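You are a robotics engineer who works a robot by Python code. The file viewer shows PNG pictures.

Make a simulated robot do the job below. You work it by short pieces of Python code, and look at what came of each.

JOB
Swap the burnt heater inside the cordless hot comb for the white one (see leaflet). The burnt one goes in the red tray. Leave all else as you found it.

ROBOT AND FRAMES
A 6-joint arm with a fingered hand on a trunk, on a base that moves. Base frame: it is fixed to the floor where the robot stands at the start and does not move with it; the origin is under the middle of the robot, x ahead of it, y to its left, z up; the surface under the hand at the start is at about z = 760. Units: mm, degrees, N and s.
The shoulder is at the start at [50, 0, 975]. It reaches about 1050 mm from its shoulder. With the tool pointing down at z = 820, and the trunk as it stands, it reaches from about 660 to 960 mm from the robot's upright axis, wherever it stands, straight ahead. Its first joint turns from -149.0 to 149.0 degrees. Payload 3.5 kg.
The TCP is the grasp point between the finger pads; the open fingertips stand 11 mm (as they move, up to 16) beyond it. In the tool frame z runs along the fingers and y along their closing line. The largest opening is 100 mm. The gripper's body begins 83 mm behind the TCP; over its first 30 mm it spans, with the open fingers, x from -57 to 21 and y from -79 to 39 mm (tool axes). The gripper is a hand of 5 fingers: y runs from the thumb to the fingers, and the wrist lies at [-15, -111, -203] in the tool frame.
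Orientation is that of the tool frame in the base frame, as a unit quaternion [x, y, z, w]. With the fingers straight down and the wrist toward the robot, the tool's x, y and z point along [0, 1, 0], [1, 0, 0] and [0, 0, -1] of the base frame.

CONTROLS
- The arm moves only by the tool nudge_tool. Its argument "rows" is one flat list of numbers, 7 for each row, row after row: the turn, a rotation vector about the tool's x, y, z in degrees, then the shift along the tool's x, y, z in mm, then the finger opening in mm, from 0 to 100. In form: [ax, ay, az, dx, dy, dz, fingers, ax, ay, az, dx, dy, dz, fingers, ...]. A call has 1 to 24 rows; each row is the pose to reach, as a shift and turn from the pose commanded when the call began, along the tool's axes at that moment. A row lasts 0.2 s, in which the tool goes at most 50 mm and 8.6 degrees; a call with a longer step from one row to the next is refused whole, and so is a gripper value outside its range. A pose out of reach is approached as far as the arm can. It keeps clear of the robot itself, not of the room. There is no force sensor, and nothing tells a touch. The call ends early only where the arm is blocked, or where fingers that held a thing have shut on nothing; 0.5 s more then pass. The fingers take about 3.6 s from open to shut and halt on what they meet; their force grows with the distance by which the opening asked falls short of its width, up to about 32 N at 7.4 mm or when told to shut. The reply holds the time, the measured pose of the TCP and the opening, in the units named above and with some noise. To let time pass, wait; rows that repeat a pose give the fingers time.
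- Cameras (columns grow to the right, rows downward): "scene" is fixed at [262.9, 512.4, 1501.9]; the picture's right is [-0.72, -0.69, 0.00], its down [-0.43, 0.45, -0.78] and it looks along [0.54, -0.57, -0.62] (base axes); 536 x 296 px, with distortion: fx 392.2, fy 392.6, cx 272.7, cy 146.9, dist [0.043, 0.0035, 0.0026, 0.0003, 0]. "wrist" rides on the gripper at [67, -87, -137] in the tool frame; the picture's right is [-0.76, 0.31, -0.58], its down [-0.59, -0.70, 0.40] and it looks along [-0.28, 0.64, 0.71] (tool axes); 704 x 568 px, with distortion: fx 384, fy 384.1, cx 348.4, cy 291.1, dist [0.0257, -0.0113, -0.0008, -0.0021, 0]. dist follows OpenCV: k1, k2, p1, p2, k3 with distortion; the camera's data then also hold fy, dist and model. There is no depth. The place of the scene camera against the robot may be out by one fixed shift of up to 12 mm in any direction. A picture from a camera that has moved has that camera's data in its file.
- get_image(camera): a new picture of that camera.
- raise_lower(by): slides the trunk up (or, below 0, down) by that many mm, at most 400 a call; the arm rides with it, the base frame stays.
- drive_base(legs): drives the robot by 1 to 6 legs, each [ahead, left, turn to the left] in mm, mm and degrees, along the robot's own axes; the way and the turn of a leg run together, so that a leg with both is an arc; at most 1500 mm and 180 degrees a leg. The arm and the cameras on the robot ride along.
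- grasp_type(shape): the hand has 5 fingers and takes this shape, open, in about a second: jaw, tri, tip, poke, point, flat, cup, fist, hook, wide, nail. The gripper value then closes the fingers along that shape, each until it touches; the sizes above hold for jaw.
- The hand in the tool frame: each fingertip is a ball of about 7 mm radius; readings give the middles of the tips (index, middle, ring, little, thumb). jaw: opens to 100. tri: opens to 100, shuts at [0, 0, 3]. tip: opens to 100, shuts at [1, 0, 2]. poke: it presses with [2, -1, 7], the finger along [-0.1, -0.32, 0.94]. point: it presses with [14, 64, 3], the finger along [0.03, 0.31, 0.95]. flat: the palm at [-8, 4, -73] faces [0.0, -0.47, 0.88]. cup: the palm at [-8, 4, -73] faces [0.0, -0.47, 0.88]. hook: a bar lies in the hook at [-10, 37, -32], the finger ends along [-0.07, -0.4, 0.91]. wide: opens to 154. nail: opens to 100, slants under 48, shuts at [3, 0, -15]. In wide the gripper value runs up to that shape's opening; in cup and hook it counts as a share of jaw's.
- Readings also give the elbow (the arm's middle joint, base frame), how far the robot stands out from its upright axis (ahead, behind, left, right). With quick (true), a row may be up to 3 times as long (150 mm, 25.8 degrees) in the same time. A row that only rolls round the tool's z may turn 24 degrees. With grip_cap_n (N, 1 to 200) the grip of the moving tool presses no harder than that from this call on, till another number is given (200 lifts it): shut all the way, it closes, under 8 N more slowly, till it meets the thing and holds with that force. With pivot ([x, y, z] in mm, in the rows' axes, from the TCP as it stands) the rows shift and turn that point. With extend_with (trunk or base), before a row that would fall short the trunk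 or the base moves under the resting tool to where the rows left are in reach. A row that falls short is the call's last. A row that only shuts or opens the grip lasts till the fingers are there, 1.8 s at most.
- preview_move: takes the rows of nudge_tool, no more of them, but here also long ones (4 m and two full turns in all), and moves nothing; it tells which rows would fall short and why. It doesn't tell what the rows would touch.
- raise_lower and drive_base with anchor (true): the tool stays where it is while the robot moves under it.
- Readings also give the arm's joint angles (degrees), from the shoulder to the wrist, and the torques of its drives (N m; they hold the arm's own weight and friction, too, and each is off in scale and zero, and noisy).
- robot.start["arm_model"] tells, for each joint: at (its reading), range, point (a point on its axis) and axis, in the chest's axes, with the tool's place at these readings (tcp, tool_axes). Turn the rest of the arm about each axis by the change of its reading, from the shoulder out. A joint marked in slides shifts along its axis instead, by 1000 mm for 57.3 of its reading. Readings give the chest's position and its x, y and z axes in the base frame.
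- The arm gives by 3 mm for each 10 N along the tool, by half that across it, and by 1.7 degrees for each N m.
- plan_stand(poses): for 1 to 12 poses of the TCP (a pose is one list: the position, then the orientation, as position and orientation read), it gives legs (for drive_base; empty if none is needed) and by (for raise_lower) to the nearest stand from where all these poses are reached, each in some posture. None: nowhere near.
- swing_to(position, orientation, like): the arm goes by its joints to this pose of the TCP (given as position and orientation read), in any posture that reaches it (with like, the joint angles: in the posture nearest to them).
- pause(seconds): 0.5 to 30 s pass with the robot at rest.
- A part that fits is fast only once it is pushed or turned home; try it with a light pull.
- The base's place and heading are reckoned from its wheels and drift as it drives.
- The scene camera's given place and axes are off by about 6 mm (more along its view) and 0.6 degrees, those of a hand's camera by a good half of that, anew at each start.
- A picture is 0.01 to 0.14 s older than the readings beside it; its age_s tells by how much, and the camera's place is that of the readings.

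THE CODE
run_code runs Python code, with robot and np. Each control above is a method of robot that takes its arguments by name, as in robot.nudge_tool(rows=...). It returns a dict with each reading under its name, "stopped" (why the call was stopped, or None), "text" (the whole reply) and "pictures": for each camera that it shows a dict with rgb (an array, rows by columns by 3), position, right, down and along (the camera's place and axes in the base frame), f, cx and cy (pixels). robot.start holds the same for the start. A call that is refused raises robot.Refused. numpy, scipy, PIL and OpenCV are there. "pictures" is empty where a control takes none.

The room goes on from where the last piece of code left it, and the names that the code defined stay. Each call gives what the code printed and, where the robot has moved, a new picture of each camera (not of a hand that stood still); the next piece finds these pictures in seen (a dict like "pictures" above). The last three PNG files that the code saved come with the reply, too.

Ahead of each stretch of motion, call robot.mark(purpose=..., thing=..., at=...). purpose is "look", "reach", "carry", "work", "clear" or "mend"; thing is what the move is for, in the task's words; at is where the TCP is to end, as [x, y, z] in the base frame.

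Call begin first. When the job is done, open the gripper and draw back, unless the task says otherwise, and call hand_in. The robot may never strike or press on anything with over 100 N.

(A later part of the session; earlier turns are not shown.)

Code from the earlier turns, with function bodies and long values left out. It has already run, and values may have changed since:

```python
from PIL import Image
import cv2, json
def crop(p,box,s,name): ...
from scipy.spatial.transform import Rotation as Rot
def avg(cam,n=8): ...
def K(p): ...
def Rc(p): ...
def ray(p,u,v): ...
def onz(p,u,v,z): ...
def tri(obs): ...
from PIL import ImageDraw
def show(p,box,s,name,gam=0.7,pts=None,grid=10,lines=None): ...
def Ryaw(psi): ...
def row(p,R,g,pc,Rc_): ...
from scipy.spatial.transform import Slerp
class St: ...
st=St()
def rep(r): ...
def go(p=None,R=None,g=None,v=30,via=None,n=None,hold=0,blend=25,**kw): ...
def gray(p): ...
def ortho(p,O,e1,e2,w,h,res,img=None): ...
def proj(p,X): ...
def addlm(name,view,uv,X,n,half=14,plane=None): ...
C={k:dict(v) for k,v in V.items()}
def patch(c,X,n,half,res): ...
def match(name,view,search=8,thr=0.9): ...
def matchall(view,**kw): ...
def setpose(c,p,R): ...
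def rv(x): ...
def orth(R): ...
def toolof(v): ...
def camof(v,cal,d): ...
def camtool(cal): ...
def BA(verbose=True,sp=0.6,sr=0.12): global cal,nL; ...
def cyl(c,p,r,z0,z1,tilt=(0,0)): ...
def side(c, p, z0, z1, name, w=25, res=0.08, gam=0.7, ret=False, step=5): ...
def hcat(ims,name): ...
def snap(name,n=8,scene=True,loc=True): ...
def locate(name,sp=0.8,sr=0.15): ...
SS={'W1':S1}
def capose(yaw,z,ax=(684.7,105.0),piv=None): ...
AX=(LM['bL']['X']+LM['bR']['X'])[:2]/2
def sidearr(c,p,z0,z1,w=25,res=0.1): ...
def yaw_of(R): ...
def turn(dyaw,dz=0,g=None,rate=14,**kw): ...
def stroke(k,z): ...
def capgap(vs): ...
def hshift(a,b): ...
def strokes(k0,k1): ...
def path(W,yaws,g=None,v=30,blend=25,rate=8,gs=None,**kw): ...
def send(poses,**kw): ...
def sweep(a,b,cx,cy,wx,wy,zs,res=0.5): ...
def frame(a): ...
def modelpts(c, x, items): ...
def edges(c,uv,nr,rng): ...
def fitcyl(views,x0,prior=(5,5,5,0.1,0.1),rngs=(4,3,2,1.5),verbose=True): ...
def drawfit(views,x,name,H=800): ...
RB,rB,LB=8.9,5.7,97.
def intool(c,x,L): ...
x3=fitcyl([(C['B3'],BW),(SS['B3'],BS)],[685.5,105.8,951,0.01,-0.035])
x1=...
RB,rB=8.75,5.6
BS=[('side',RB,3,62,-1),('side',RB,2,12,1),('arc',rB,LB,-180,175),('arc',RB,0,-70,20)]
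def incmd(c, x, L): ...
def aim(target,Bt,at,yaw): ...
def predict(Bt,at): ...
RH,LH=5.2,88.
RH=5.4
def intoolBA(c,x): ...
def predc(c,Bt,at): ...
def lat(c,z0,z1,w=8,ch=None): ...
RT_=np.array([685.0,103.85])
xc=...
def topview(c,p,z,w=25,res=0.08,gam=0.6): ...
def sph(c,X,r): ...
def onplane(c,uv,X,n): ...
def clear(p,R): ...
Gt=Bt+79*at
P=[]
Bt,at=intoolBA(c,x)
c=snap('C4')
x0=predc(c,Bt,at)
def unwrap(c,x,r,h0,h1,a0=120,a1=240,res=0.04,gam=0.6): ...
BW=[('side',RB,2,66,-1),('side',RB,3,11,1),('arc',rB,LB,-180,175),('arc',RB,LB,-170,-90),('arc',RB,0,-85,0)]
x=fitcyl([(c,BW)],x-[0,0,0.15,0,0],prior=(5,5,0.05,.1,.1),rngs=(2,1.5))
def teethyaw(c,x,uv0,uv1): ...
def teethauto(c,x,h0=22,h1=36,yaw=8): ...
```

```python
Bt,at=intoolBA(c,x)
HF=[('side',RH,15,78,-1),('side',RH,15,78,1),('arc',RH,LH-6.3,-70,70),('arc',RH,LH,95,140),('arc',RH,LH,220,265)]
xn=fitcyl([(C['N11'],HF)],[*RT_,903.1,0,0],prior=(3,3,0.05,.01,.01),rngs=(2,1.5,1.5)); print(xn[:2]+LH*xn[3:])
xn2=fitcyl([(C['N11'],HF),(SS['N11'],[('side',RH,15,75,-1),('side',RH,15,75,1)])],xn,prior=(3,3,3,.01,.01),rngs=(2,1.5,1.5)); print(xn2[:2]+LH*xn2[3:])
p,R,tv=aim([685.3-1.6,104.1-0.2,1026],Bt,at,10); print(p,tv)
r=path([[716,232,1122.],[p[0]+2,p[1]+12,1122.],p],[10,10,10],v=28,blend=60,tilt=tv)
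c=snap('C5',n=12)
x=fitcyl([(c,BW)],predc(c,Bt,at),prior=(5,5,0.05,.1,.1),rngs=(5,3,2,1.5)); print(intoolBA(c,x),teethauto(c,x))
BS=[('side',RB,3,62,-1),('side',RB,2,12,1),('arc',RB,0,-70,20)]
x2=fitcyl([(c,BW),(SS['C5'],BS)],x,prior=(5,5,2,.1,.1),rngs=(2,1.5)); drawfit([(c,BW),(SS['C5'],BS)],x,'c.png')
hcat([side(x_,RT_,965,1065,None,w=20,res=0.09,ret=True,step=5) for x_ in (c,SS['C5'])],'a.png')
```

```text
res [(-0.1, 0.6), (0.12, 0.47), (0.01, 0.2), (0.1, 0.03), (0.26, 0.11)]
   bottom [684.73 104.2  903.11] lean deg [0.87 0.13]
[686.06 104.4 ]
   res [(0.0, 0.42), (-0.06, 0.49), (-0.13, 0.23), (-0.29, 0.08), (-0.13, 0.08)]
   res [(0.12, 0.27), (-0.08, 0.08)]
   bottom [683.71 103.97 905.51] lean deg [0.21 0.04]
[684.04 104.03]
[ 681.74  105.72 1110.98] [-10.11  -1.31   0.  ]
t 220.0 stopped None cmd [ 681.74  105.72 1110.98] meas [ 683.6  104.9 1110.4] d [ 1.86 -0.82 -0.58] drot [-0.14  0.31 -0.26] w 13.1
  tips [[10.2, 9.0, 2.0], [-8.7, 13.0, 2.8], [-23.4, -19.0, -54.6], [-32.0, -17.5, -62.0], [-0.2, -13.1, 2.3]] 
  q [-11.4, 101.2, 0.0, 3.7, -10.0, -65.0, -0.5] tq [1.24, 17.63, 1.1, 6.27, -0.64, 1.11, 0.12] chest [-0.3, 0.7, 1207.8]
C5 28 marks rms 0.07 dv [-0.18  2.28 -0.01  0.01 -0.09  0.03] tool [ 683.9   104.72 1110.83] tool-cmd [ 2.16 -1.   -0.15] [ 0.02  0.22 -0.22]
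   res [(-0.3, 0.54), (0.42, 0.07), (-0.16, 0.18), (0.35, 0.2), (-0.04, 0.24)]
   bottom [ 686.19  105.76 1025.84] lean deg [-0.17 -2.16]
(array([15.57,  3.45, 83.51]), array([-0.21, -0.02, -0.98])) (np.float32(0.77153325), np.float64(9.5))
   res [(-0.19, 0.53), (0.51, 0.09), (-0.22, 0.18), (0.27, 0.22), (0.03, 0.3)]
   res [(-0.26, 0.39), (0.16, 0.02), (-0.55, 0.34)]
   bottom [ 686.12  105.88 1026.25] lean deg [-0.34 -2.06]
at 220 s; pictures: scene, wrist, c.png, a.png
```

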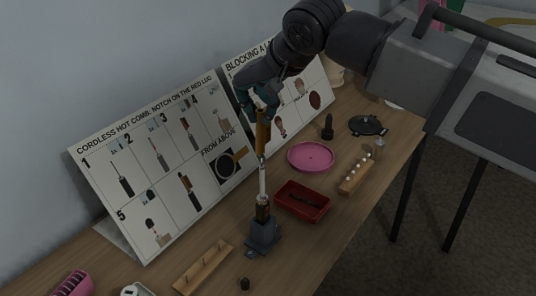

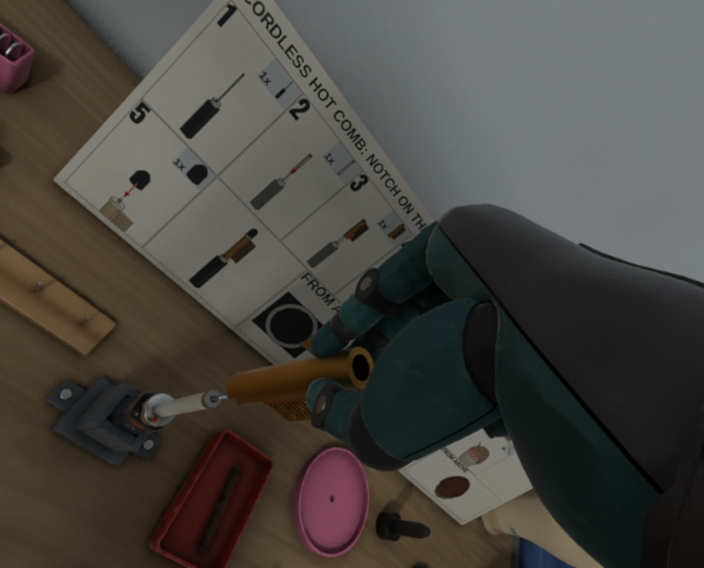

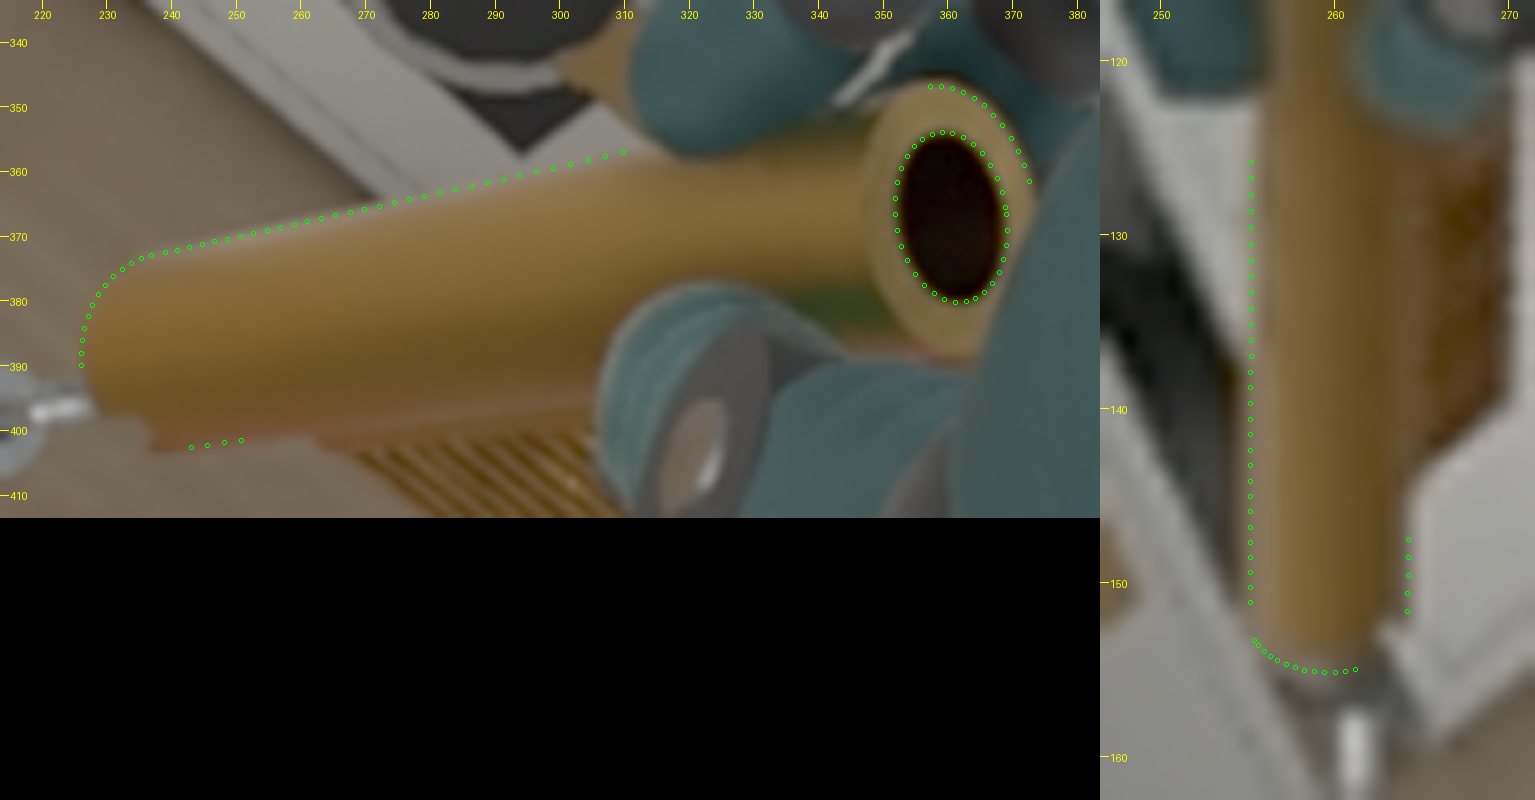

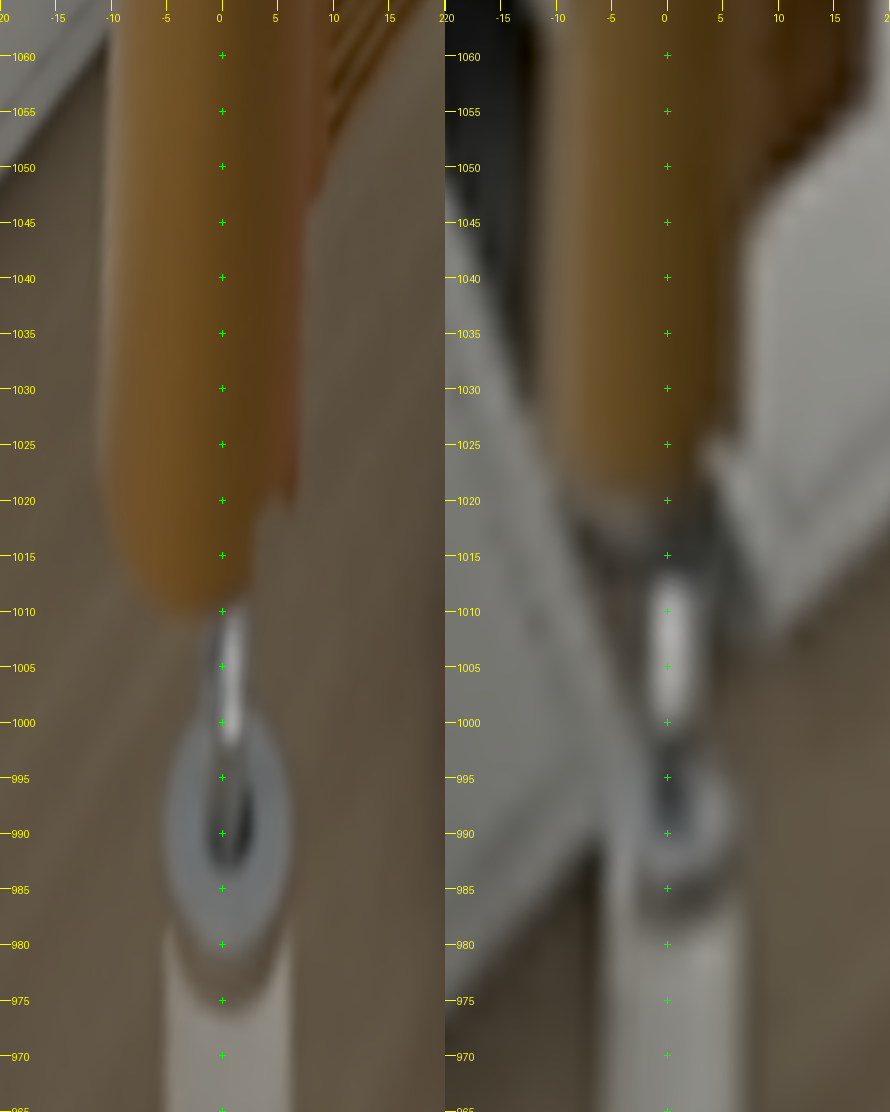

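```python
HT=np.array([684.05,103.95])
def correct(x,target,lean=(0,0),dyaw=0,gain=1.0):
    a=np.array([x[3],x[4],1.]); a/=np.linalg.norm(a); b=np.r_[np.tan(np.radians(lean)),1.]; b/=np.linalg.norm(b)
    dR=rv([0,0,dyaw])@rv(np.degrees(np.cross(a,b)))
    return x[:3]+gain*(np.array(target)-x[:3])+dR@(st.p-x[:3]),dR@st.R
Bt,at=intoolBA(c,x2)
p1,R1=correct(x2,[*HT,1018]); 
r=send([((st.p+p1)/2+[0,0,1],Slerp([0,1],Rot.from_matrix([st.R,R1]))(0.5).as_matrix(),0)]+[(p1+[0,0,z],R1,0) for z in (0,-7,-14,-19,-21)])
c=snap('C6',n=12)
def mb(name,rngs=(5,3,2,1.5)):
    global Bt,at
    c=C[name]; x=fitcyl([(c,BW)],predc(c,Bt,at),prior=(5,5,0.05,.1,.1),rngs=rngs); print(intoolBA(c,x),teethauto(c,x)); return x
x=mb('C6')
hcat([side(x_,HT,950,1040,None,w=20,res=0.09,ret=True,step=5) for x_ in (c,SS['C6'])],'a.png')
```

```text
t 221.6 stopped None cmd [ 680.17  106.84 1081.7 ] meas [ 680.1  105.5 1081.7] d [-0.07 -1.34  0.  ] drot [-0.06  0.12 -0.19] w 9.5
  tips [[8.6, 9.3, 3.4], [-9.2, 12.0, 2.8], [-23.4, -19.0, -54.6], [-32.0, -17.5, -62.0], [-0.4, -13.2, 3.2]] 
  q [-12.4, 98.1, 0.0, 3.4, -12.7, -62.7, 0.8] tq [1.31, 18.3, 1.28, 4.79, -0.55, 1.08, 0.1] chest [-0.3, 0.7, 1207.8]
C6 27 marks rms 0.08 dv [ 0.36  0.65 -1.1  -0.03 -0.06  0.09] tool [ 680.66  106.4  1080.86] tool-cmd [ 0.49 -0.45 -0.84] [ 0.03  0.06 -0.21]
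   res [(-0.36, 0.6), (0.05, 0.09), (-0.19, 0.17), (0.3, 0.1), (-0.6, 0.6)]
   bottom [681.37 103.56 996.29] lean deg [0.21 0.71]
(array([14.9 ,  2.  , 83.27]), array([-0.2 , -0.02, -0.98])) (np.float32(0.78275526), np.float64(9.0))
at 222 s; pictures: scene, wrist, a.png
```

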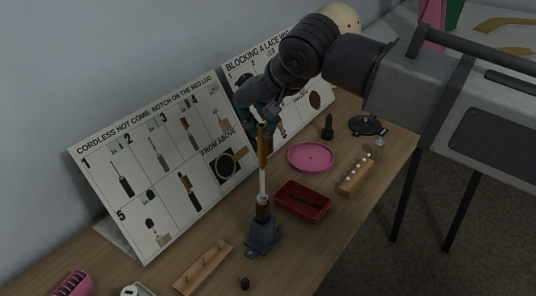

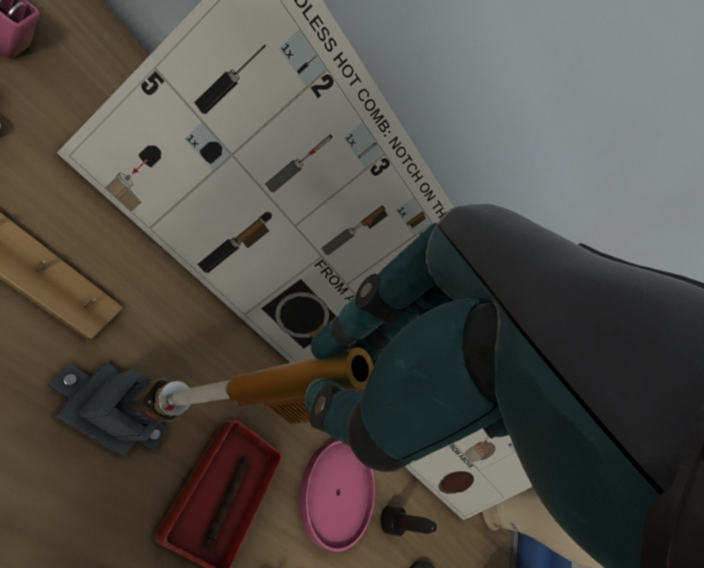

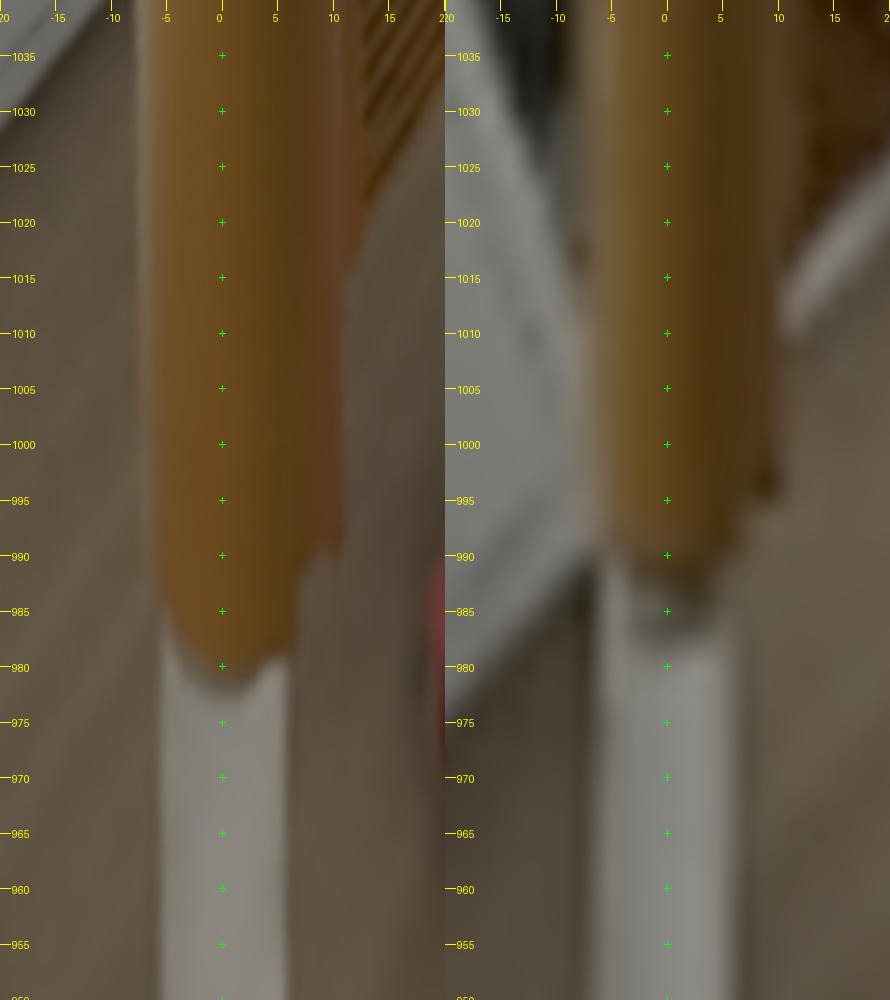

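```python
def chroma(c):
    d=dict(c); a=c['rgbf']; m=((a[...,0]-a[...,2])).astype(np.float32); d['f32']=np.dstack([m,m,m]); return d
def mb(name,rngs=(4,3,2,1.5)):
    c=C[name]; vw=[(c,BW[:4]),(chroma(c),[('arc',RB,0,-85,15)])]
    x=fitcyl(vw,predc(c,Bt,at),prior=(5,5,0.05,.1,.1),rngs=rngs); print(intoolBA(c,x),teethauto(c,x)); return x
x5=mb('C5'); x=mb('C6')
drawfit([(C['C6'],BW)],x,'c.png')
HV=[('side',RH,20,70,-1),('side',RH,20,70,1)]
def hfit(name):
    return fitcyl([(C[name],HV)],xn2,prior=(1,1,0.1,.002,.002),rngs=(2,1.5))
h=hfit('C6'); h5=hfit('C5')
h=fitcyl([(C['N11'],HF),(C['C5'],HV+[('arc',RH,LH-6.3,-70,70),('arc',RH,LH,-150,150)])],xn2,prior=(3,3,3,.01,.01),rngs=(2,1.5,1.5)); print(h[:2]+LH*h[3:])
```

```text
res [(-0.33, 0.56), (0.33, 0.1), (-0.21, 0.18), (0.28, 0.21)]
   res [(-0.05, 0.25)]
   bottom [ 686.    105.85 1026.25] lean deg [-0.26 -2.05]
(array([15.62,  3.27, 83.1 ]), array([-0.21, -0.02, -0.98])) (np.float32(0.7629141), np.float64(9.5))
   res [(-0.26, 0.59), (0.33, 0.11), (-0.27, 0.18), (0.27, 0.15)]
   res [(-0.1, 0.3)]
   bottom [682.26 103.   996.29] lean deg [-0.32  1.03]
(array([14.22,  2.79, 83.41]), array([-0.19, -0.02, -0.98])) (np.float32(0.7684034), np.float64(8.5))
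   res [(-0.03, 0.46), (0.05, 0.47)]
   bottom [682.33 105.18 905.51] lean deg [ 0.17 -0.  ]
   res [(-0.05, 0.45), (0.09, 0.13)]
   bottom [682.7  105.11 905.51] lean deg [ 0.11 -0.07]
   res [(0.01, 0.41), (-0.01, 0.43), (-0.23, 0.27), (-0.13, 0.08), (-0.17, 0.12)]
   res [(-0.12, 0.42), (0.16, 0.1), (-0.06, 0.58), (0.24, 0.21)]
   bottom [684.22 104.04 905.53] lean deg [-0.19  0.01]
[683.92 104.06]
at 222 s; pictures: c.png
```

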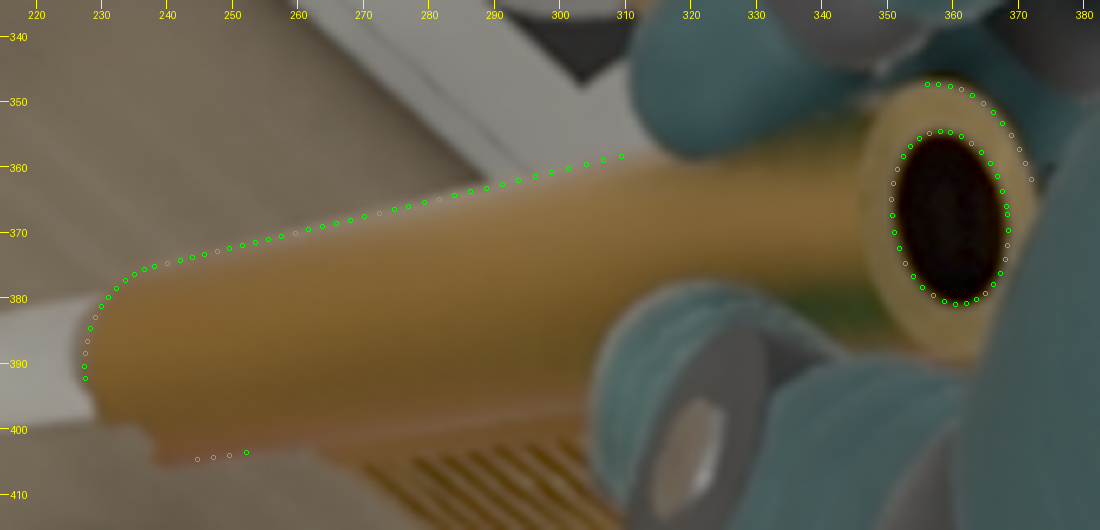

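```python
HT=np.array([683.95,104.03]); Bt,at=intoolBA(C['C6'],x)
p1,R1=correct(x,[*HT,994.6],lean=(-0.1,0.4),gain=0.8)
r=go(p1,R1,n=2)
c=snap('C7',n=12); x=mb('C7')
hcat([side(x_,HT,950,1040,None,w=20,res=0.09,ret=True,step=5) for x_ in (c,SS['C7'])],'a.png')
```

```text
t 222.1 stopped None cmd [ 681.85  106.72 1080.39] meas [ 682.9  106.8 1081.2] d [1.05 0.08 0.81] drot [-0.29  0.02 -0.2 ] w 9.5
  tips [[8.6, 9.3, 3.4], [-9.2, 12.0, 2.8], [-23.4, -19.0, -54.6], [-32.0, -17.5, -62.0], [-0.4, -13.2, 3.2]] 
  q [-12.3, 98.1, 0.0, 3.5, -12.3, -62.9, 0.7] tq [1.3, 18.49, 1.31, 4.34, -0.74, 1.12, 0.08] chest [-0.3, 0.8, 1207.8]
C7 27 marks rms 0.07 dv [ 0.38  0.42  0.85 -0.04 -0.2   0.14] tool [ 682.2   106.95 1080.84] tool-cmd [0.35 0.23 0.45] [-0.48 -0.01 -0.2 ]
   res [(0.3, 0.7), (-0.09, 0.09), (-0.24, 0.19), (0.3, 0.16)]
   res [(0.01, 0.17)]
   bottom [683.55 103.43 996.26] lean deg [-0.16  1.1 ]
(array([13.93,  2.71, 83.47]), array([-0.19, -0.02, -0.98])) (np.float32(0.75121105), np.float64(8.5))
at 222 s; pictures: scene, wrist, a.png
```

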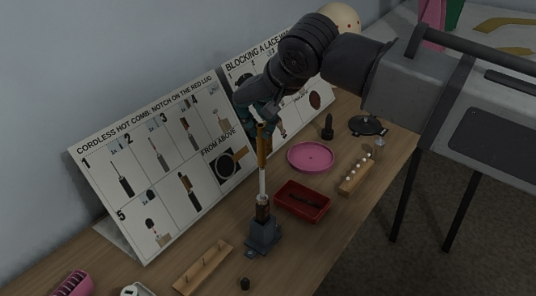

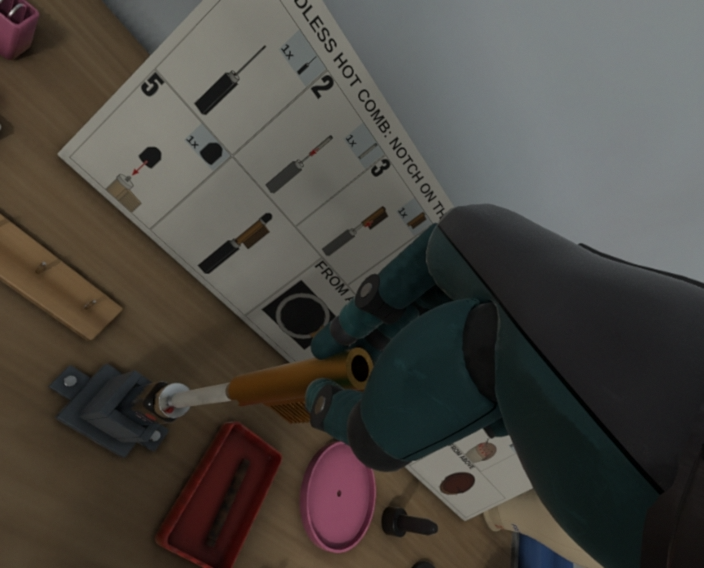

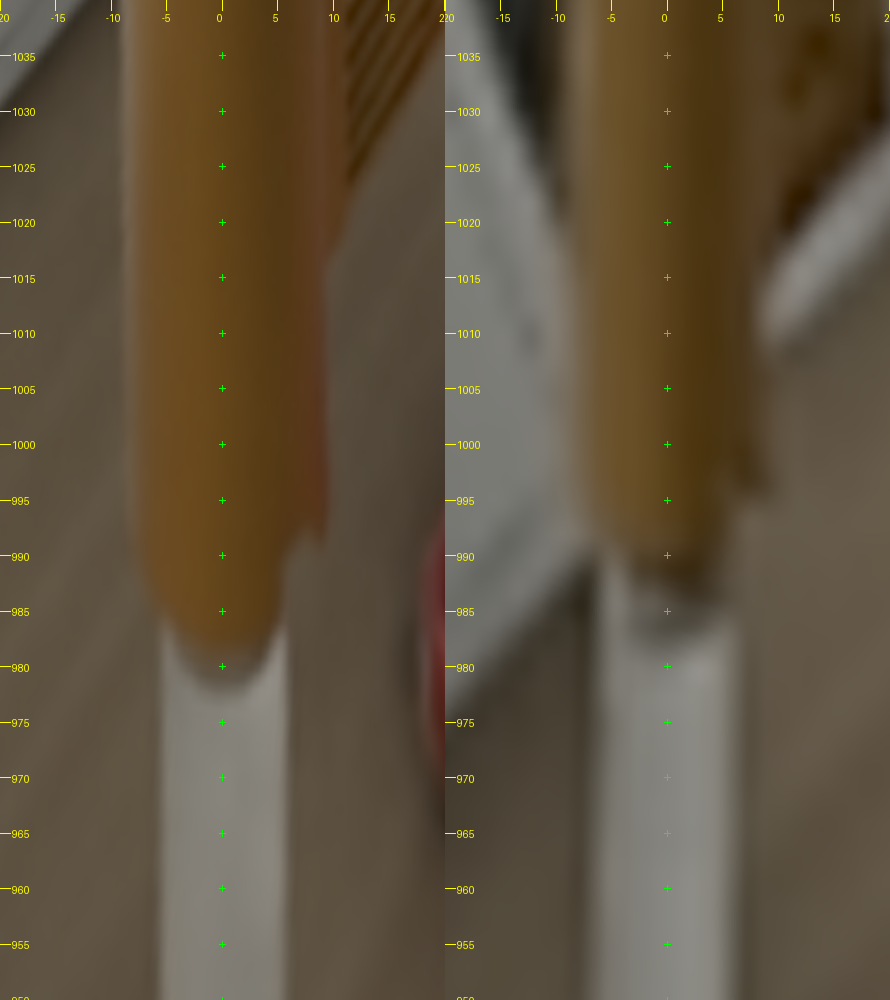

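```python
Bt,at=intoolBA(C['C7'],x)
q=st.p+[0.3,0.4,0]
r=send([(q+[0,0,z],st.R,st.g) for z in (-1.2,-3,-5,-7)])
c=snap('C8',n=12); x=mb('C8',rngs=(6,4,3,2,1.5))
hcat([side(x_,HT,950,1105,None,w=20,res=0.13,ret=True,step=5) for x_ in (C['C7'],c,SS['C7'],SS['C8'])],'a.png')
```

```text
t 223.2 stopped None cmd [ 682.15  107.12 1073.39] meas [ 684.4  108.  1073.5] d [2.25 0.88 0.11] drot [-0.29  0.02 -0.2 ] w 9.5
  tips [[9.1, 8.6, 1.9], [-9.2, 12.0, 2.8], [-23.4, -19.0, -54.6], [-32.0, -17.5, -62.0], [-0.4, -13.2, 3.2]] 
  q [-12.3, 97.4, 0.0, 3.6, -12.3, -62.2, 0.8] tq [1.99, 16.89, 0.88, 4.34, -0.45, 0.72, 0.06] chest [-0.5, 0.7, 1207.9]
C8 26 marks rms 0.07 dv [-0.04  1.22 -0.86 -0.   -0.07  0.17] tool [ 683.32  107.45 1074.62] tool-cmd [1.18 0.33 1.22] [-0.27  0.16 -0.22]
   res [(0.31, 0.7), (0.03, 0.1), (-0.16, 0.21), (0.33, 0.17)]
   res [(-0.02, 0.32)]
   bottom [685.25 103.85 990.01] lean deg [-0.39  0.94]
(array([13.4 ,  3.46, 83.56]), array([-0.19, -0.03, -0.98])) (np.float32(0.77891064), np.float64(8.25))
at 223 s; pictures: scene, wrist, a.png
```

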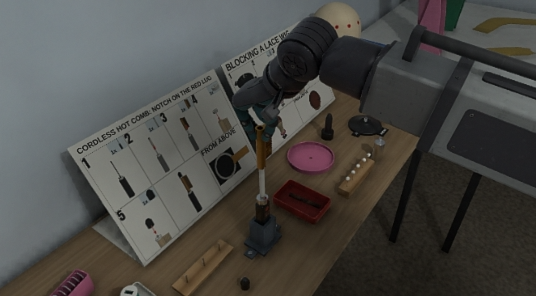

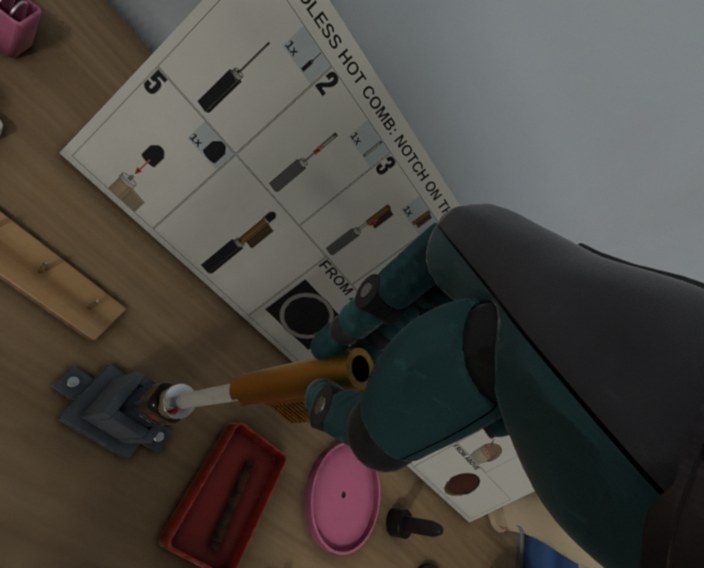

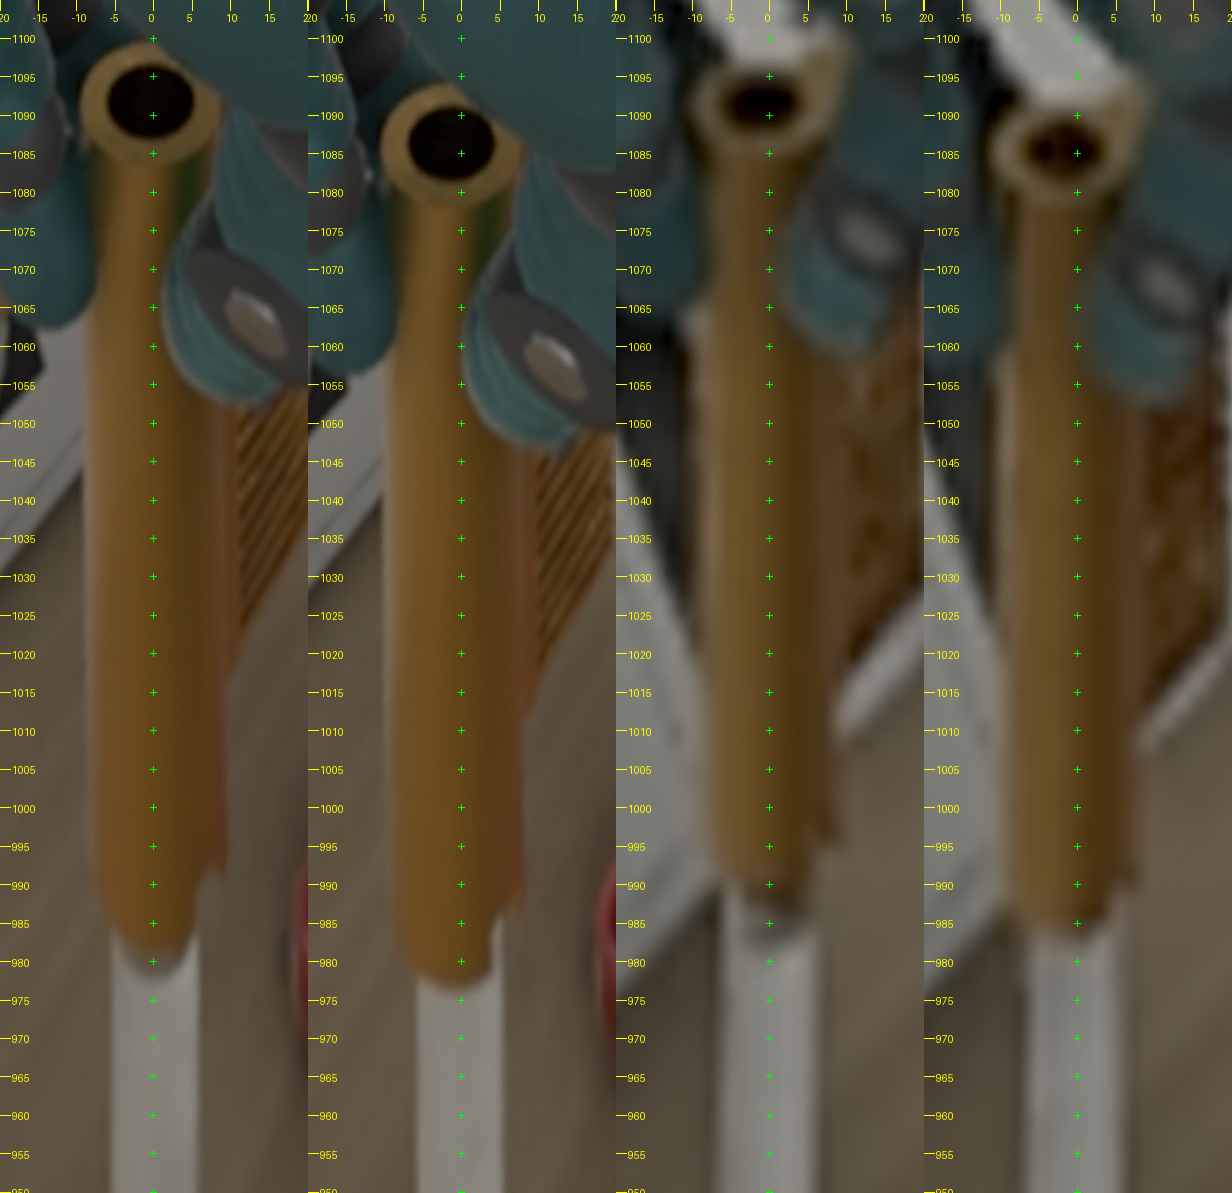

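```python
q=st.p.copy()
r=send([(q+[0.1,-0.2,1.5],st.R,0),(q+[0.4,-1.0,2.2],st.R,0)])
c=snap('C9',n=12); x=mb('C9')
hcat([side(x_,HT,955,1015,None,w=14,res=0.07,ret=True,step=5) for x_ in (C['C7'],C['C8'],c,SS['C9'])],'a.png')
```

```text
t 223.9 stopped None cmd [ 682.55  106.12 1075.59] meas [ 684.2  106.6 1074.2] d [ 1.65  0.48 -1.39] drot [-0.23  0.27 -0.23] w 9.5
  tips [[8.9, 8.4, 3.5], [-9.2, 12.0, 2.8], [-23.4, -19.0, -54.6], [-32.0, -17.5, -62.0], [-0.4, -13.2, 3.2]] 
  q [-12.2, 97.6, 0.0, 3.6, -12.2, -62.4, 0.7] tq [1.78, 18.57, 2.0, 4.39, -0.48, 1.07, 0.03] chest [-0.3, 0.7, 1207.8]
C9 26 marks rms 0.08 dv [-0.79  1.49 -0.07  0.08 -0.11  0.04] tool [ 683.12  106.78 1075.38] tool-cmd [ 0.58  0.66 -0.22] [-0.28  0.16 -0.28]
   res [(-0.27, 0.64), (0.53, 0.08), (-0.27, 0.22), (0.25, 0.19)]
   res [(-0.09, 0.24)]
   bottom [684.87 103.1  990.77] lean deg [-0.46  1.16]
(array([13.37,  3.27, 83.58]), array([-0.18, -0.03, -0.98])) (np.float32(0.7355388), np.float64(8.5))
at 224 s; pictures: scene, wrist, a.png
```

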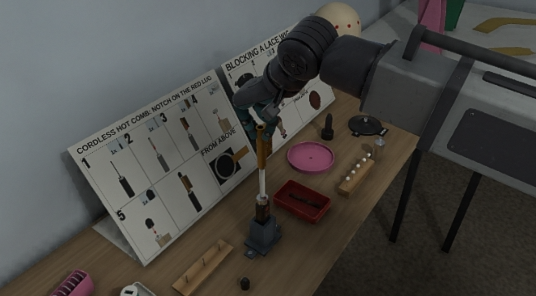

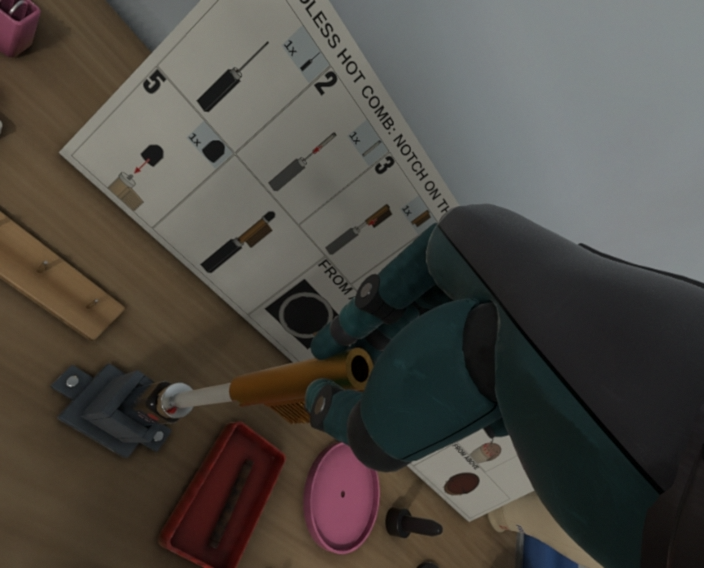

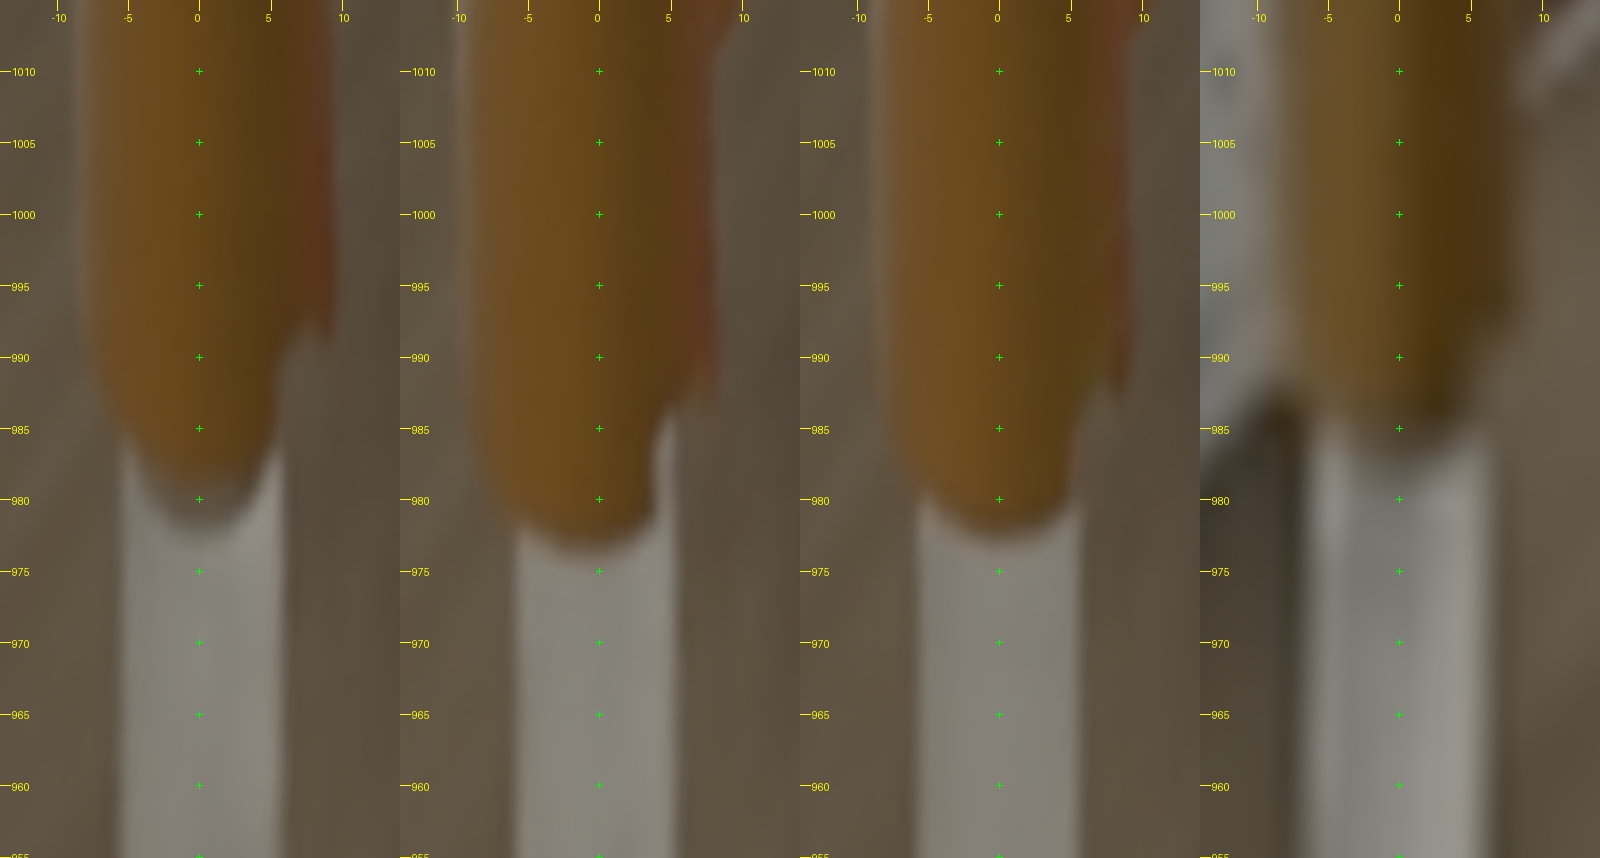

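```python
q=st.p.copy()
r=send([(q+[0,0,z],st.R,st.g) for z in (-1.2,-2.6,-4.2)])
c=snap('C10',n=12); x=mb('C10')
hcat([side(x_,HT,955,1015,None,w=14,res=0.07,ret=True,step=5) for x_ in (C['C8'],C['C9'],c,SS['C10'])],'a.png')
```

```text
t 225.0 stopped None cmd [ 682.55  106.12 1071.39] meas [ 683.4  106.4 1070.6] d [ 0.85  0.28 -0.79] drot [-0.3   0.17 -0.31] w 9.5
  tips [[8.9, 8.4, 3.5], [-9.2, 12.0, 2.8], [-23.4, -19.0, -54.6], [-32.0, -17.5, -62.0], [-0.4, -13.2, 3.2]] 
  q [-12.2, 97.1, 0.0, 3.5, -12.3, -61.9, 0.8] tq [0.93, 18.48, 1.2, 4.81, -0.52, 1.05, 0.06] chest [-0.3, 0.7, 1207.8]
C10 26 marks rms 0.09 dv [-0.65  0.67 -1.52  0.06 -0.01  0.06] tool [ 683.05  106.67 1070.5 ] tool-cmd [ 0.5   0.54 -0.89] [-0.27  0.19 -0.22]
   res [(-0.37, 0.67), (0.43, 0.1), (-0.29, 0.23), (0.23, 0.2)]
   res [(-0.13, 0.24)]
   bottom [684.64 103.17 985.89] lean deg [-0.36  1.04]
(array([13.56,  3.19, 83.54]), array([-0.18, -0.03, -0.98])) (np.float32(0.8046032), np.float64(8.25))
at 225 s; pictures: scene, wrist, a.png
```

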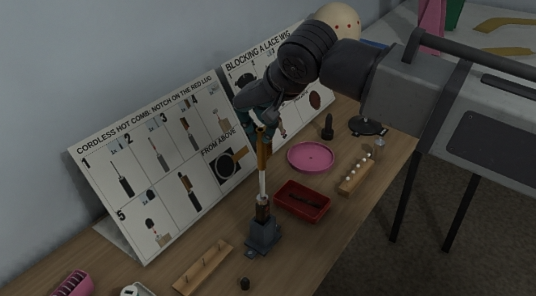

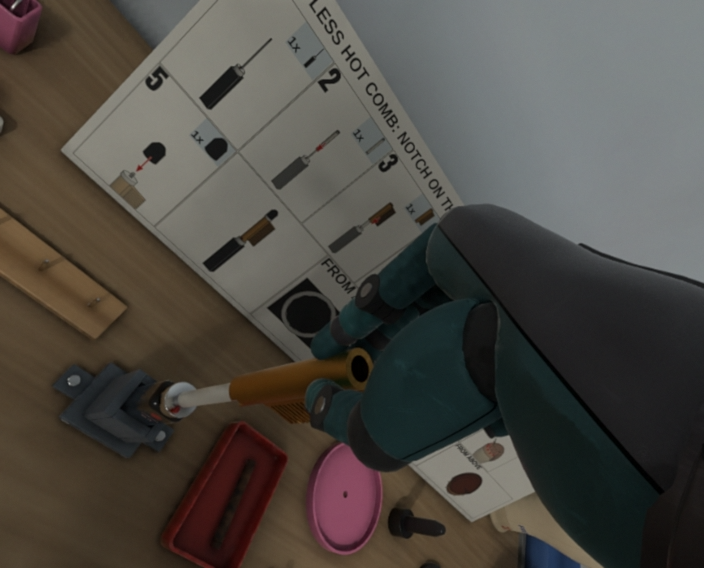

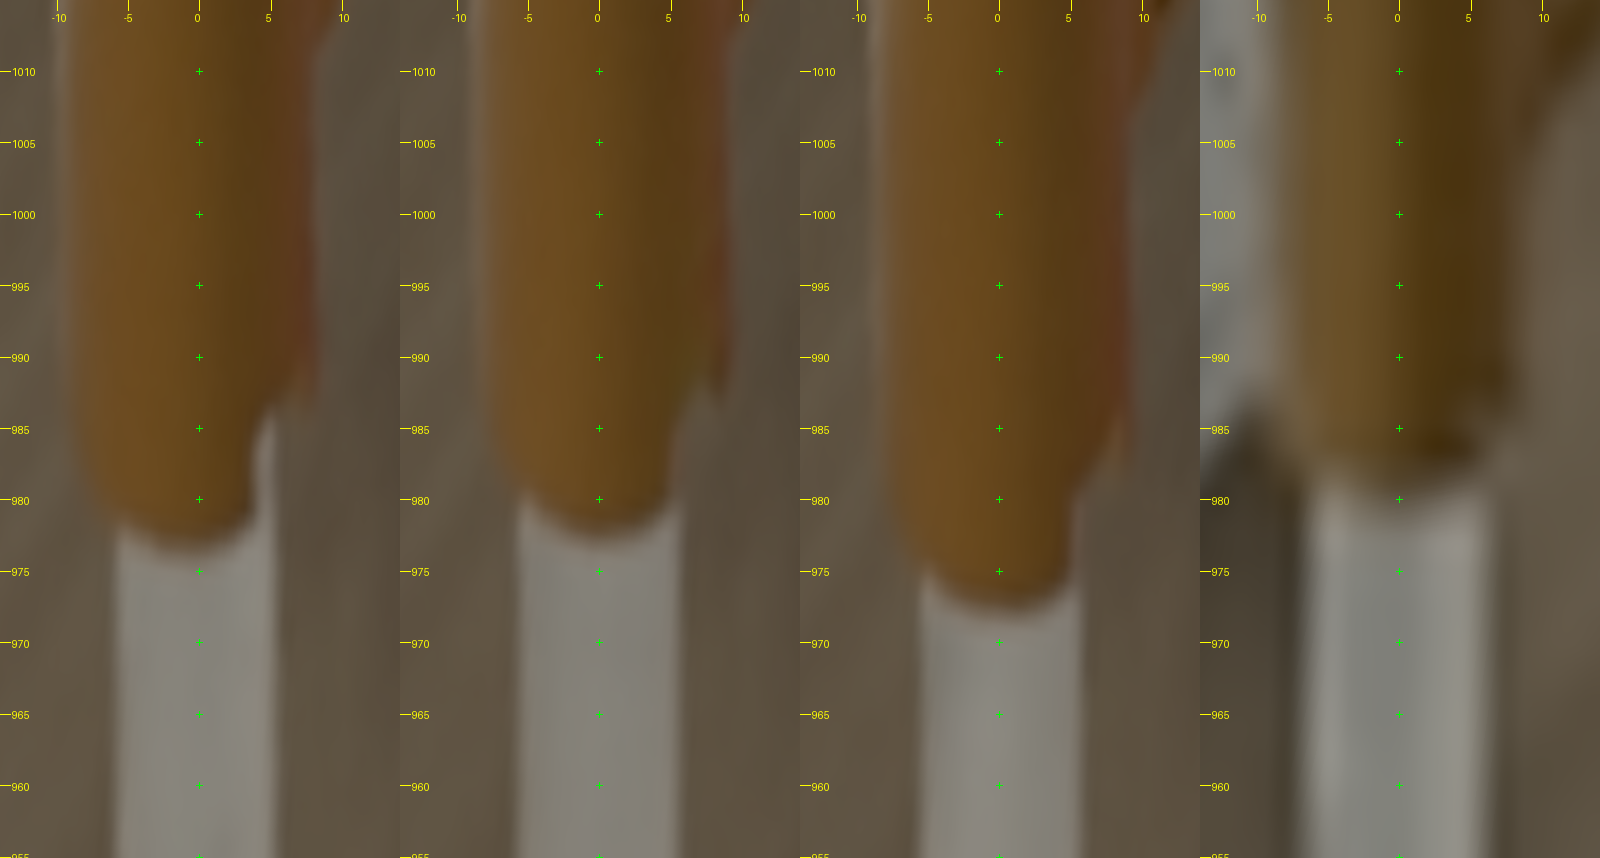

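```python
import inspect
robot.mark(purpose='carry',thing='comb barrel',at=[682.9,106.1,987])
go(st.p+[0.2,0.3,-35],v=12)
c=snap('C11'); print(st.r.keys()); 
try: x=mb('C11')
except Exception as e: print(e)
hcat([side(c,AX,880,1060,None,w=35,res=0.2,ret=True,step=10),side(SS['C11'],AX,880,1060,None,w=35,res=0.2,ret=True,step=10)],'a.png')
```

```text
t 226.3 stopped None cmd [ 682.75  106.42 1036.39] meas [ 682.6  106.3 1036.1] d [-0.15 -0.12 -0.29] drot [-0.3   0.17 -0.31] w 8.8
  tips [[9.3, 7.3, 1.1], [-9.2, 12.0, 2.8], [-23.4, -19.0, -54.6], [-32.0, -17.5, -62.0], [-0.4, -13.2, 3.2]] 
  q [-12.3, 93.4, 0.0, 3.3, -12.8, -58.3, 1.9] tq [1.62, 17.82, 1.27, 2.78, -0.56, 1.18, 0.12] chest [-0.3, 0.7, 1207.8]
C11 24 marks rms 0.08 dv [-0.46  0.99  0.24  0.11 -0.04  0.13] tool [ 682.83  107.13 1035.98] tool-cmd [ 0.09  0.7  -0.42] [-0.25  0.17 -0.21]
dict_keys(['stopped', 'text', 't', 'position', 'orientation', 'gripper_width', 'shape', 'fingertips', 'joint angles', 'joint torques', 'elbow', "joints allow a turn about the tool's z of", 'trunk travel left (down, up)', 'robot x, y, heading', 'stands out', 'chest position', 'chest axes', 'pictures'])
   res [(-0.48, 0.58), (0.15, 0.09), (-0.3, 0.26), (0.23, 0.34)]
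   res [(-0.04, 0.27)]
   bottom [684.45 103.23 951.37] lean deg [-0.36  1.25]
(array([13.14,  3.12, 83.63]), array([-0.18, -0.03, -0.98])) (np.float32(0.7670045), np.float64(9.25))
at 226 s; pictures: scene, wrist, a.png
```

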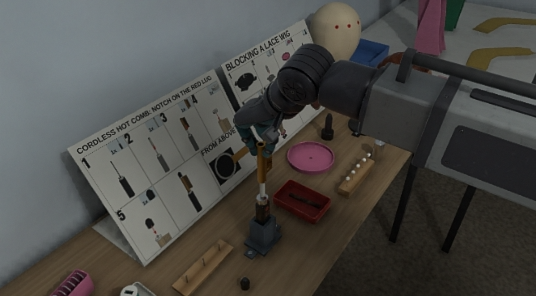

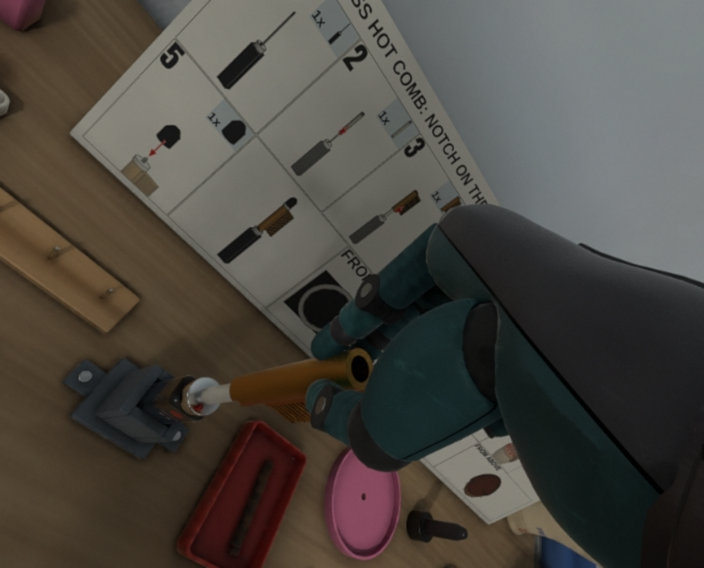

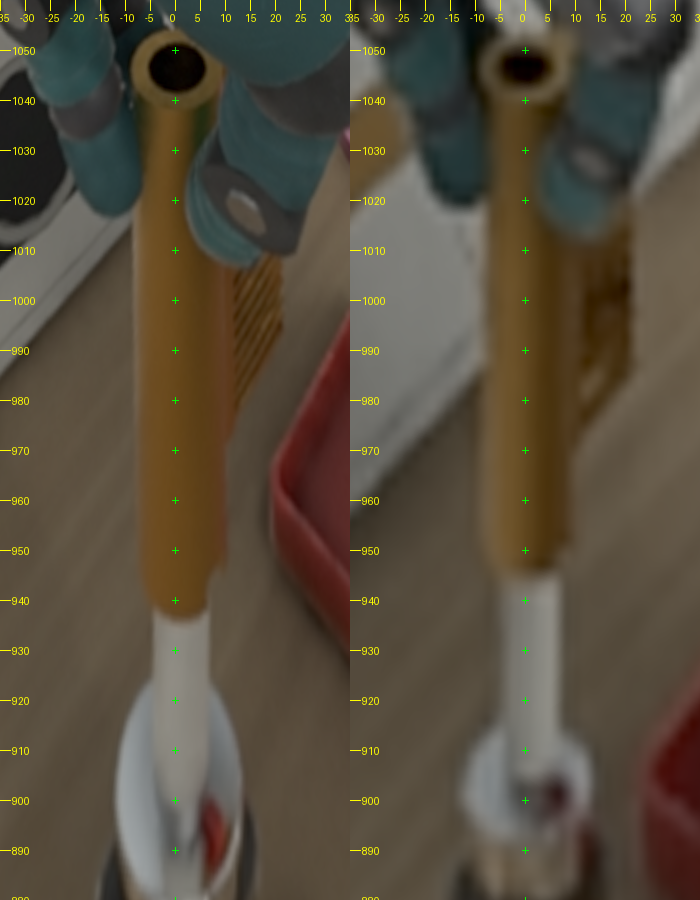

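```python
go(st.p+[0.2,0.0,-38],v=12)
c=snap('C12')
try: x=mb('C12')
except Exception as e: print(e)
hcat([side(c,AX,870,960,None,w=25,res=0.1,ret=True,step=10),side(SS['C12'],AX,870,960,None,w=25,res=0.1,ret=True,step=10)],'a.png')
```

```text
t 227.5 stopped None cmd [682.95 106.42 998.39] meas [683.6 107.3 998.3] d [ 0.65  0.88 -0.09] drot [-0.3   0.17 -0.31] w 8.8
  tips [[9.3, 7.3, 1.1], [-9.2, 12.0, 2.8], [-23.4, -19.0, -54.6], [-32.0, -17.5, -62.0], [-0.4, -13.2, 3.2]] 
  q [-12.4, 89.4, 0.0, 3.3, -13.4, -54.5, 3.0] tq [1.65, 18.66, 1.54, 0.1, -0.58, 1.06, 0.07] chest [-0.2, 0.7, 1207.8]
C12 22 marks rms 0.08 dv [ 0.47  0.02 -0.76  0.02 -0.06 -0.02] tool [683.34 107.81 998.16] tool-cmd [ 0.39  1.38 -0.24] [-0.26  0.22 -0.19]
   res [(0.25, 0.52), (-0.32, 0.03), (-0.16, 0.44), (0.41, 0.26)]
   res [(0.08, 0.18)]
   bottom [684.77 103.89 913.55] lean deg [-0.28  1.19]
(array([13.16,  3.  , 83.63]), array([-0.18, -0.03, -0.98])) (np.float32(0.581269), np.float64(11.0))
at 228 s; pictures: scene, wrist, a.png
```

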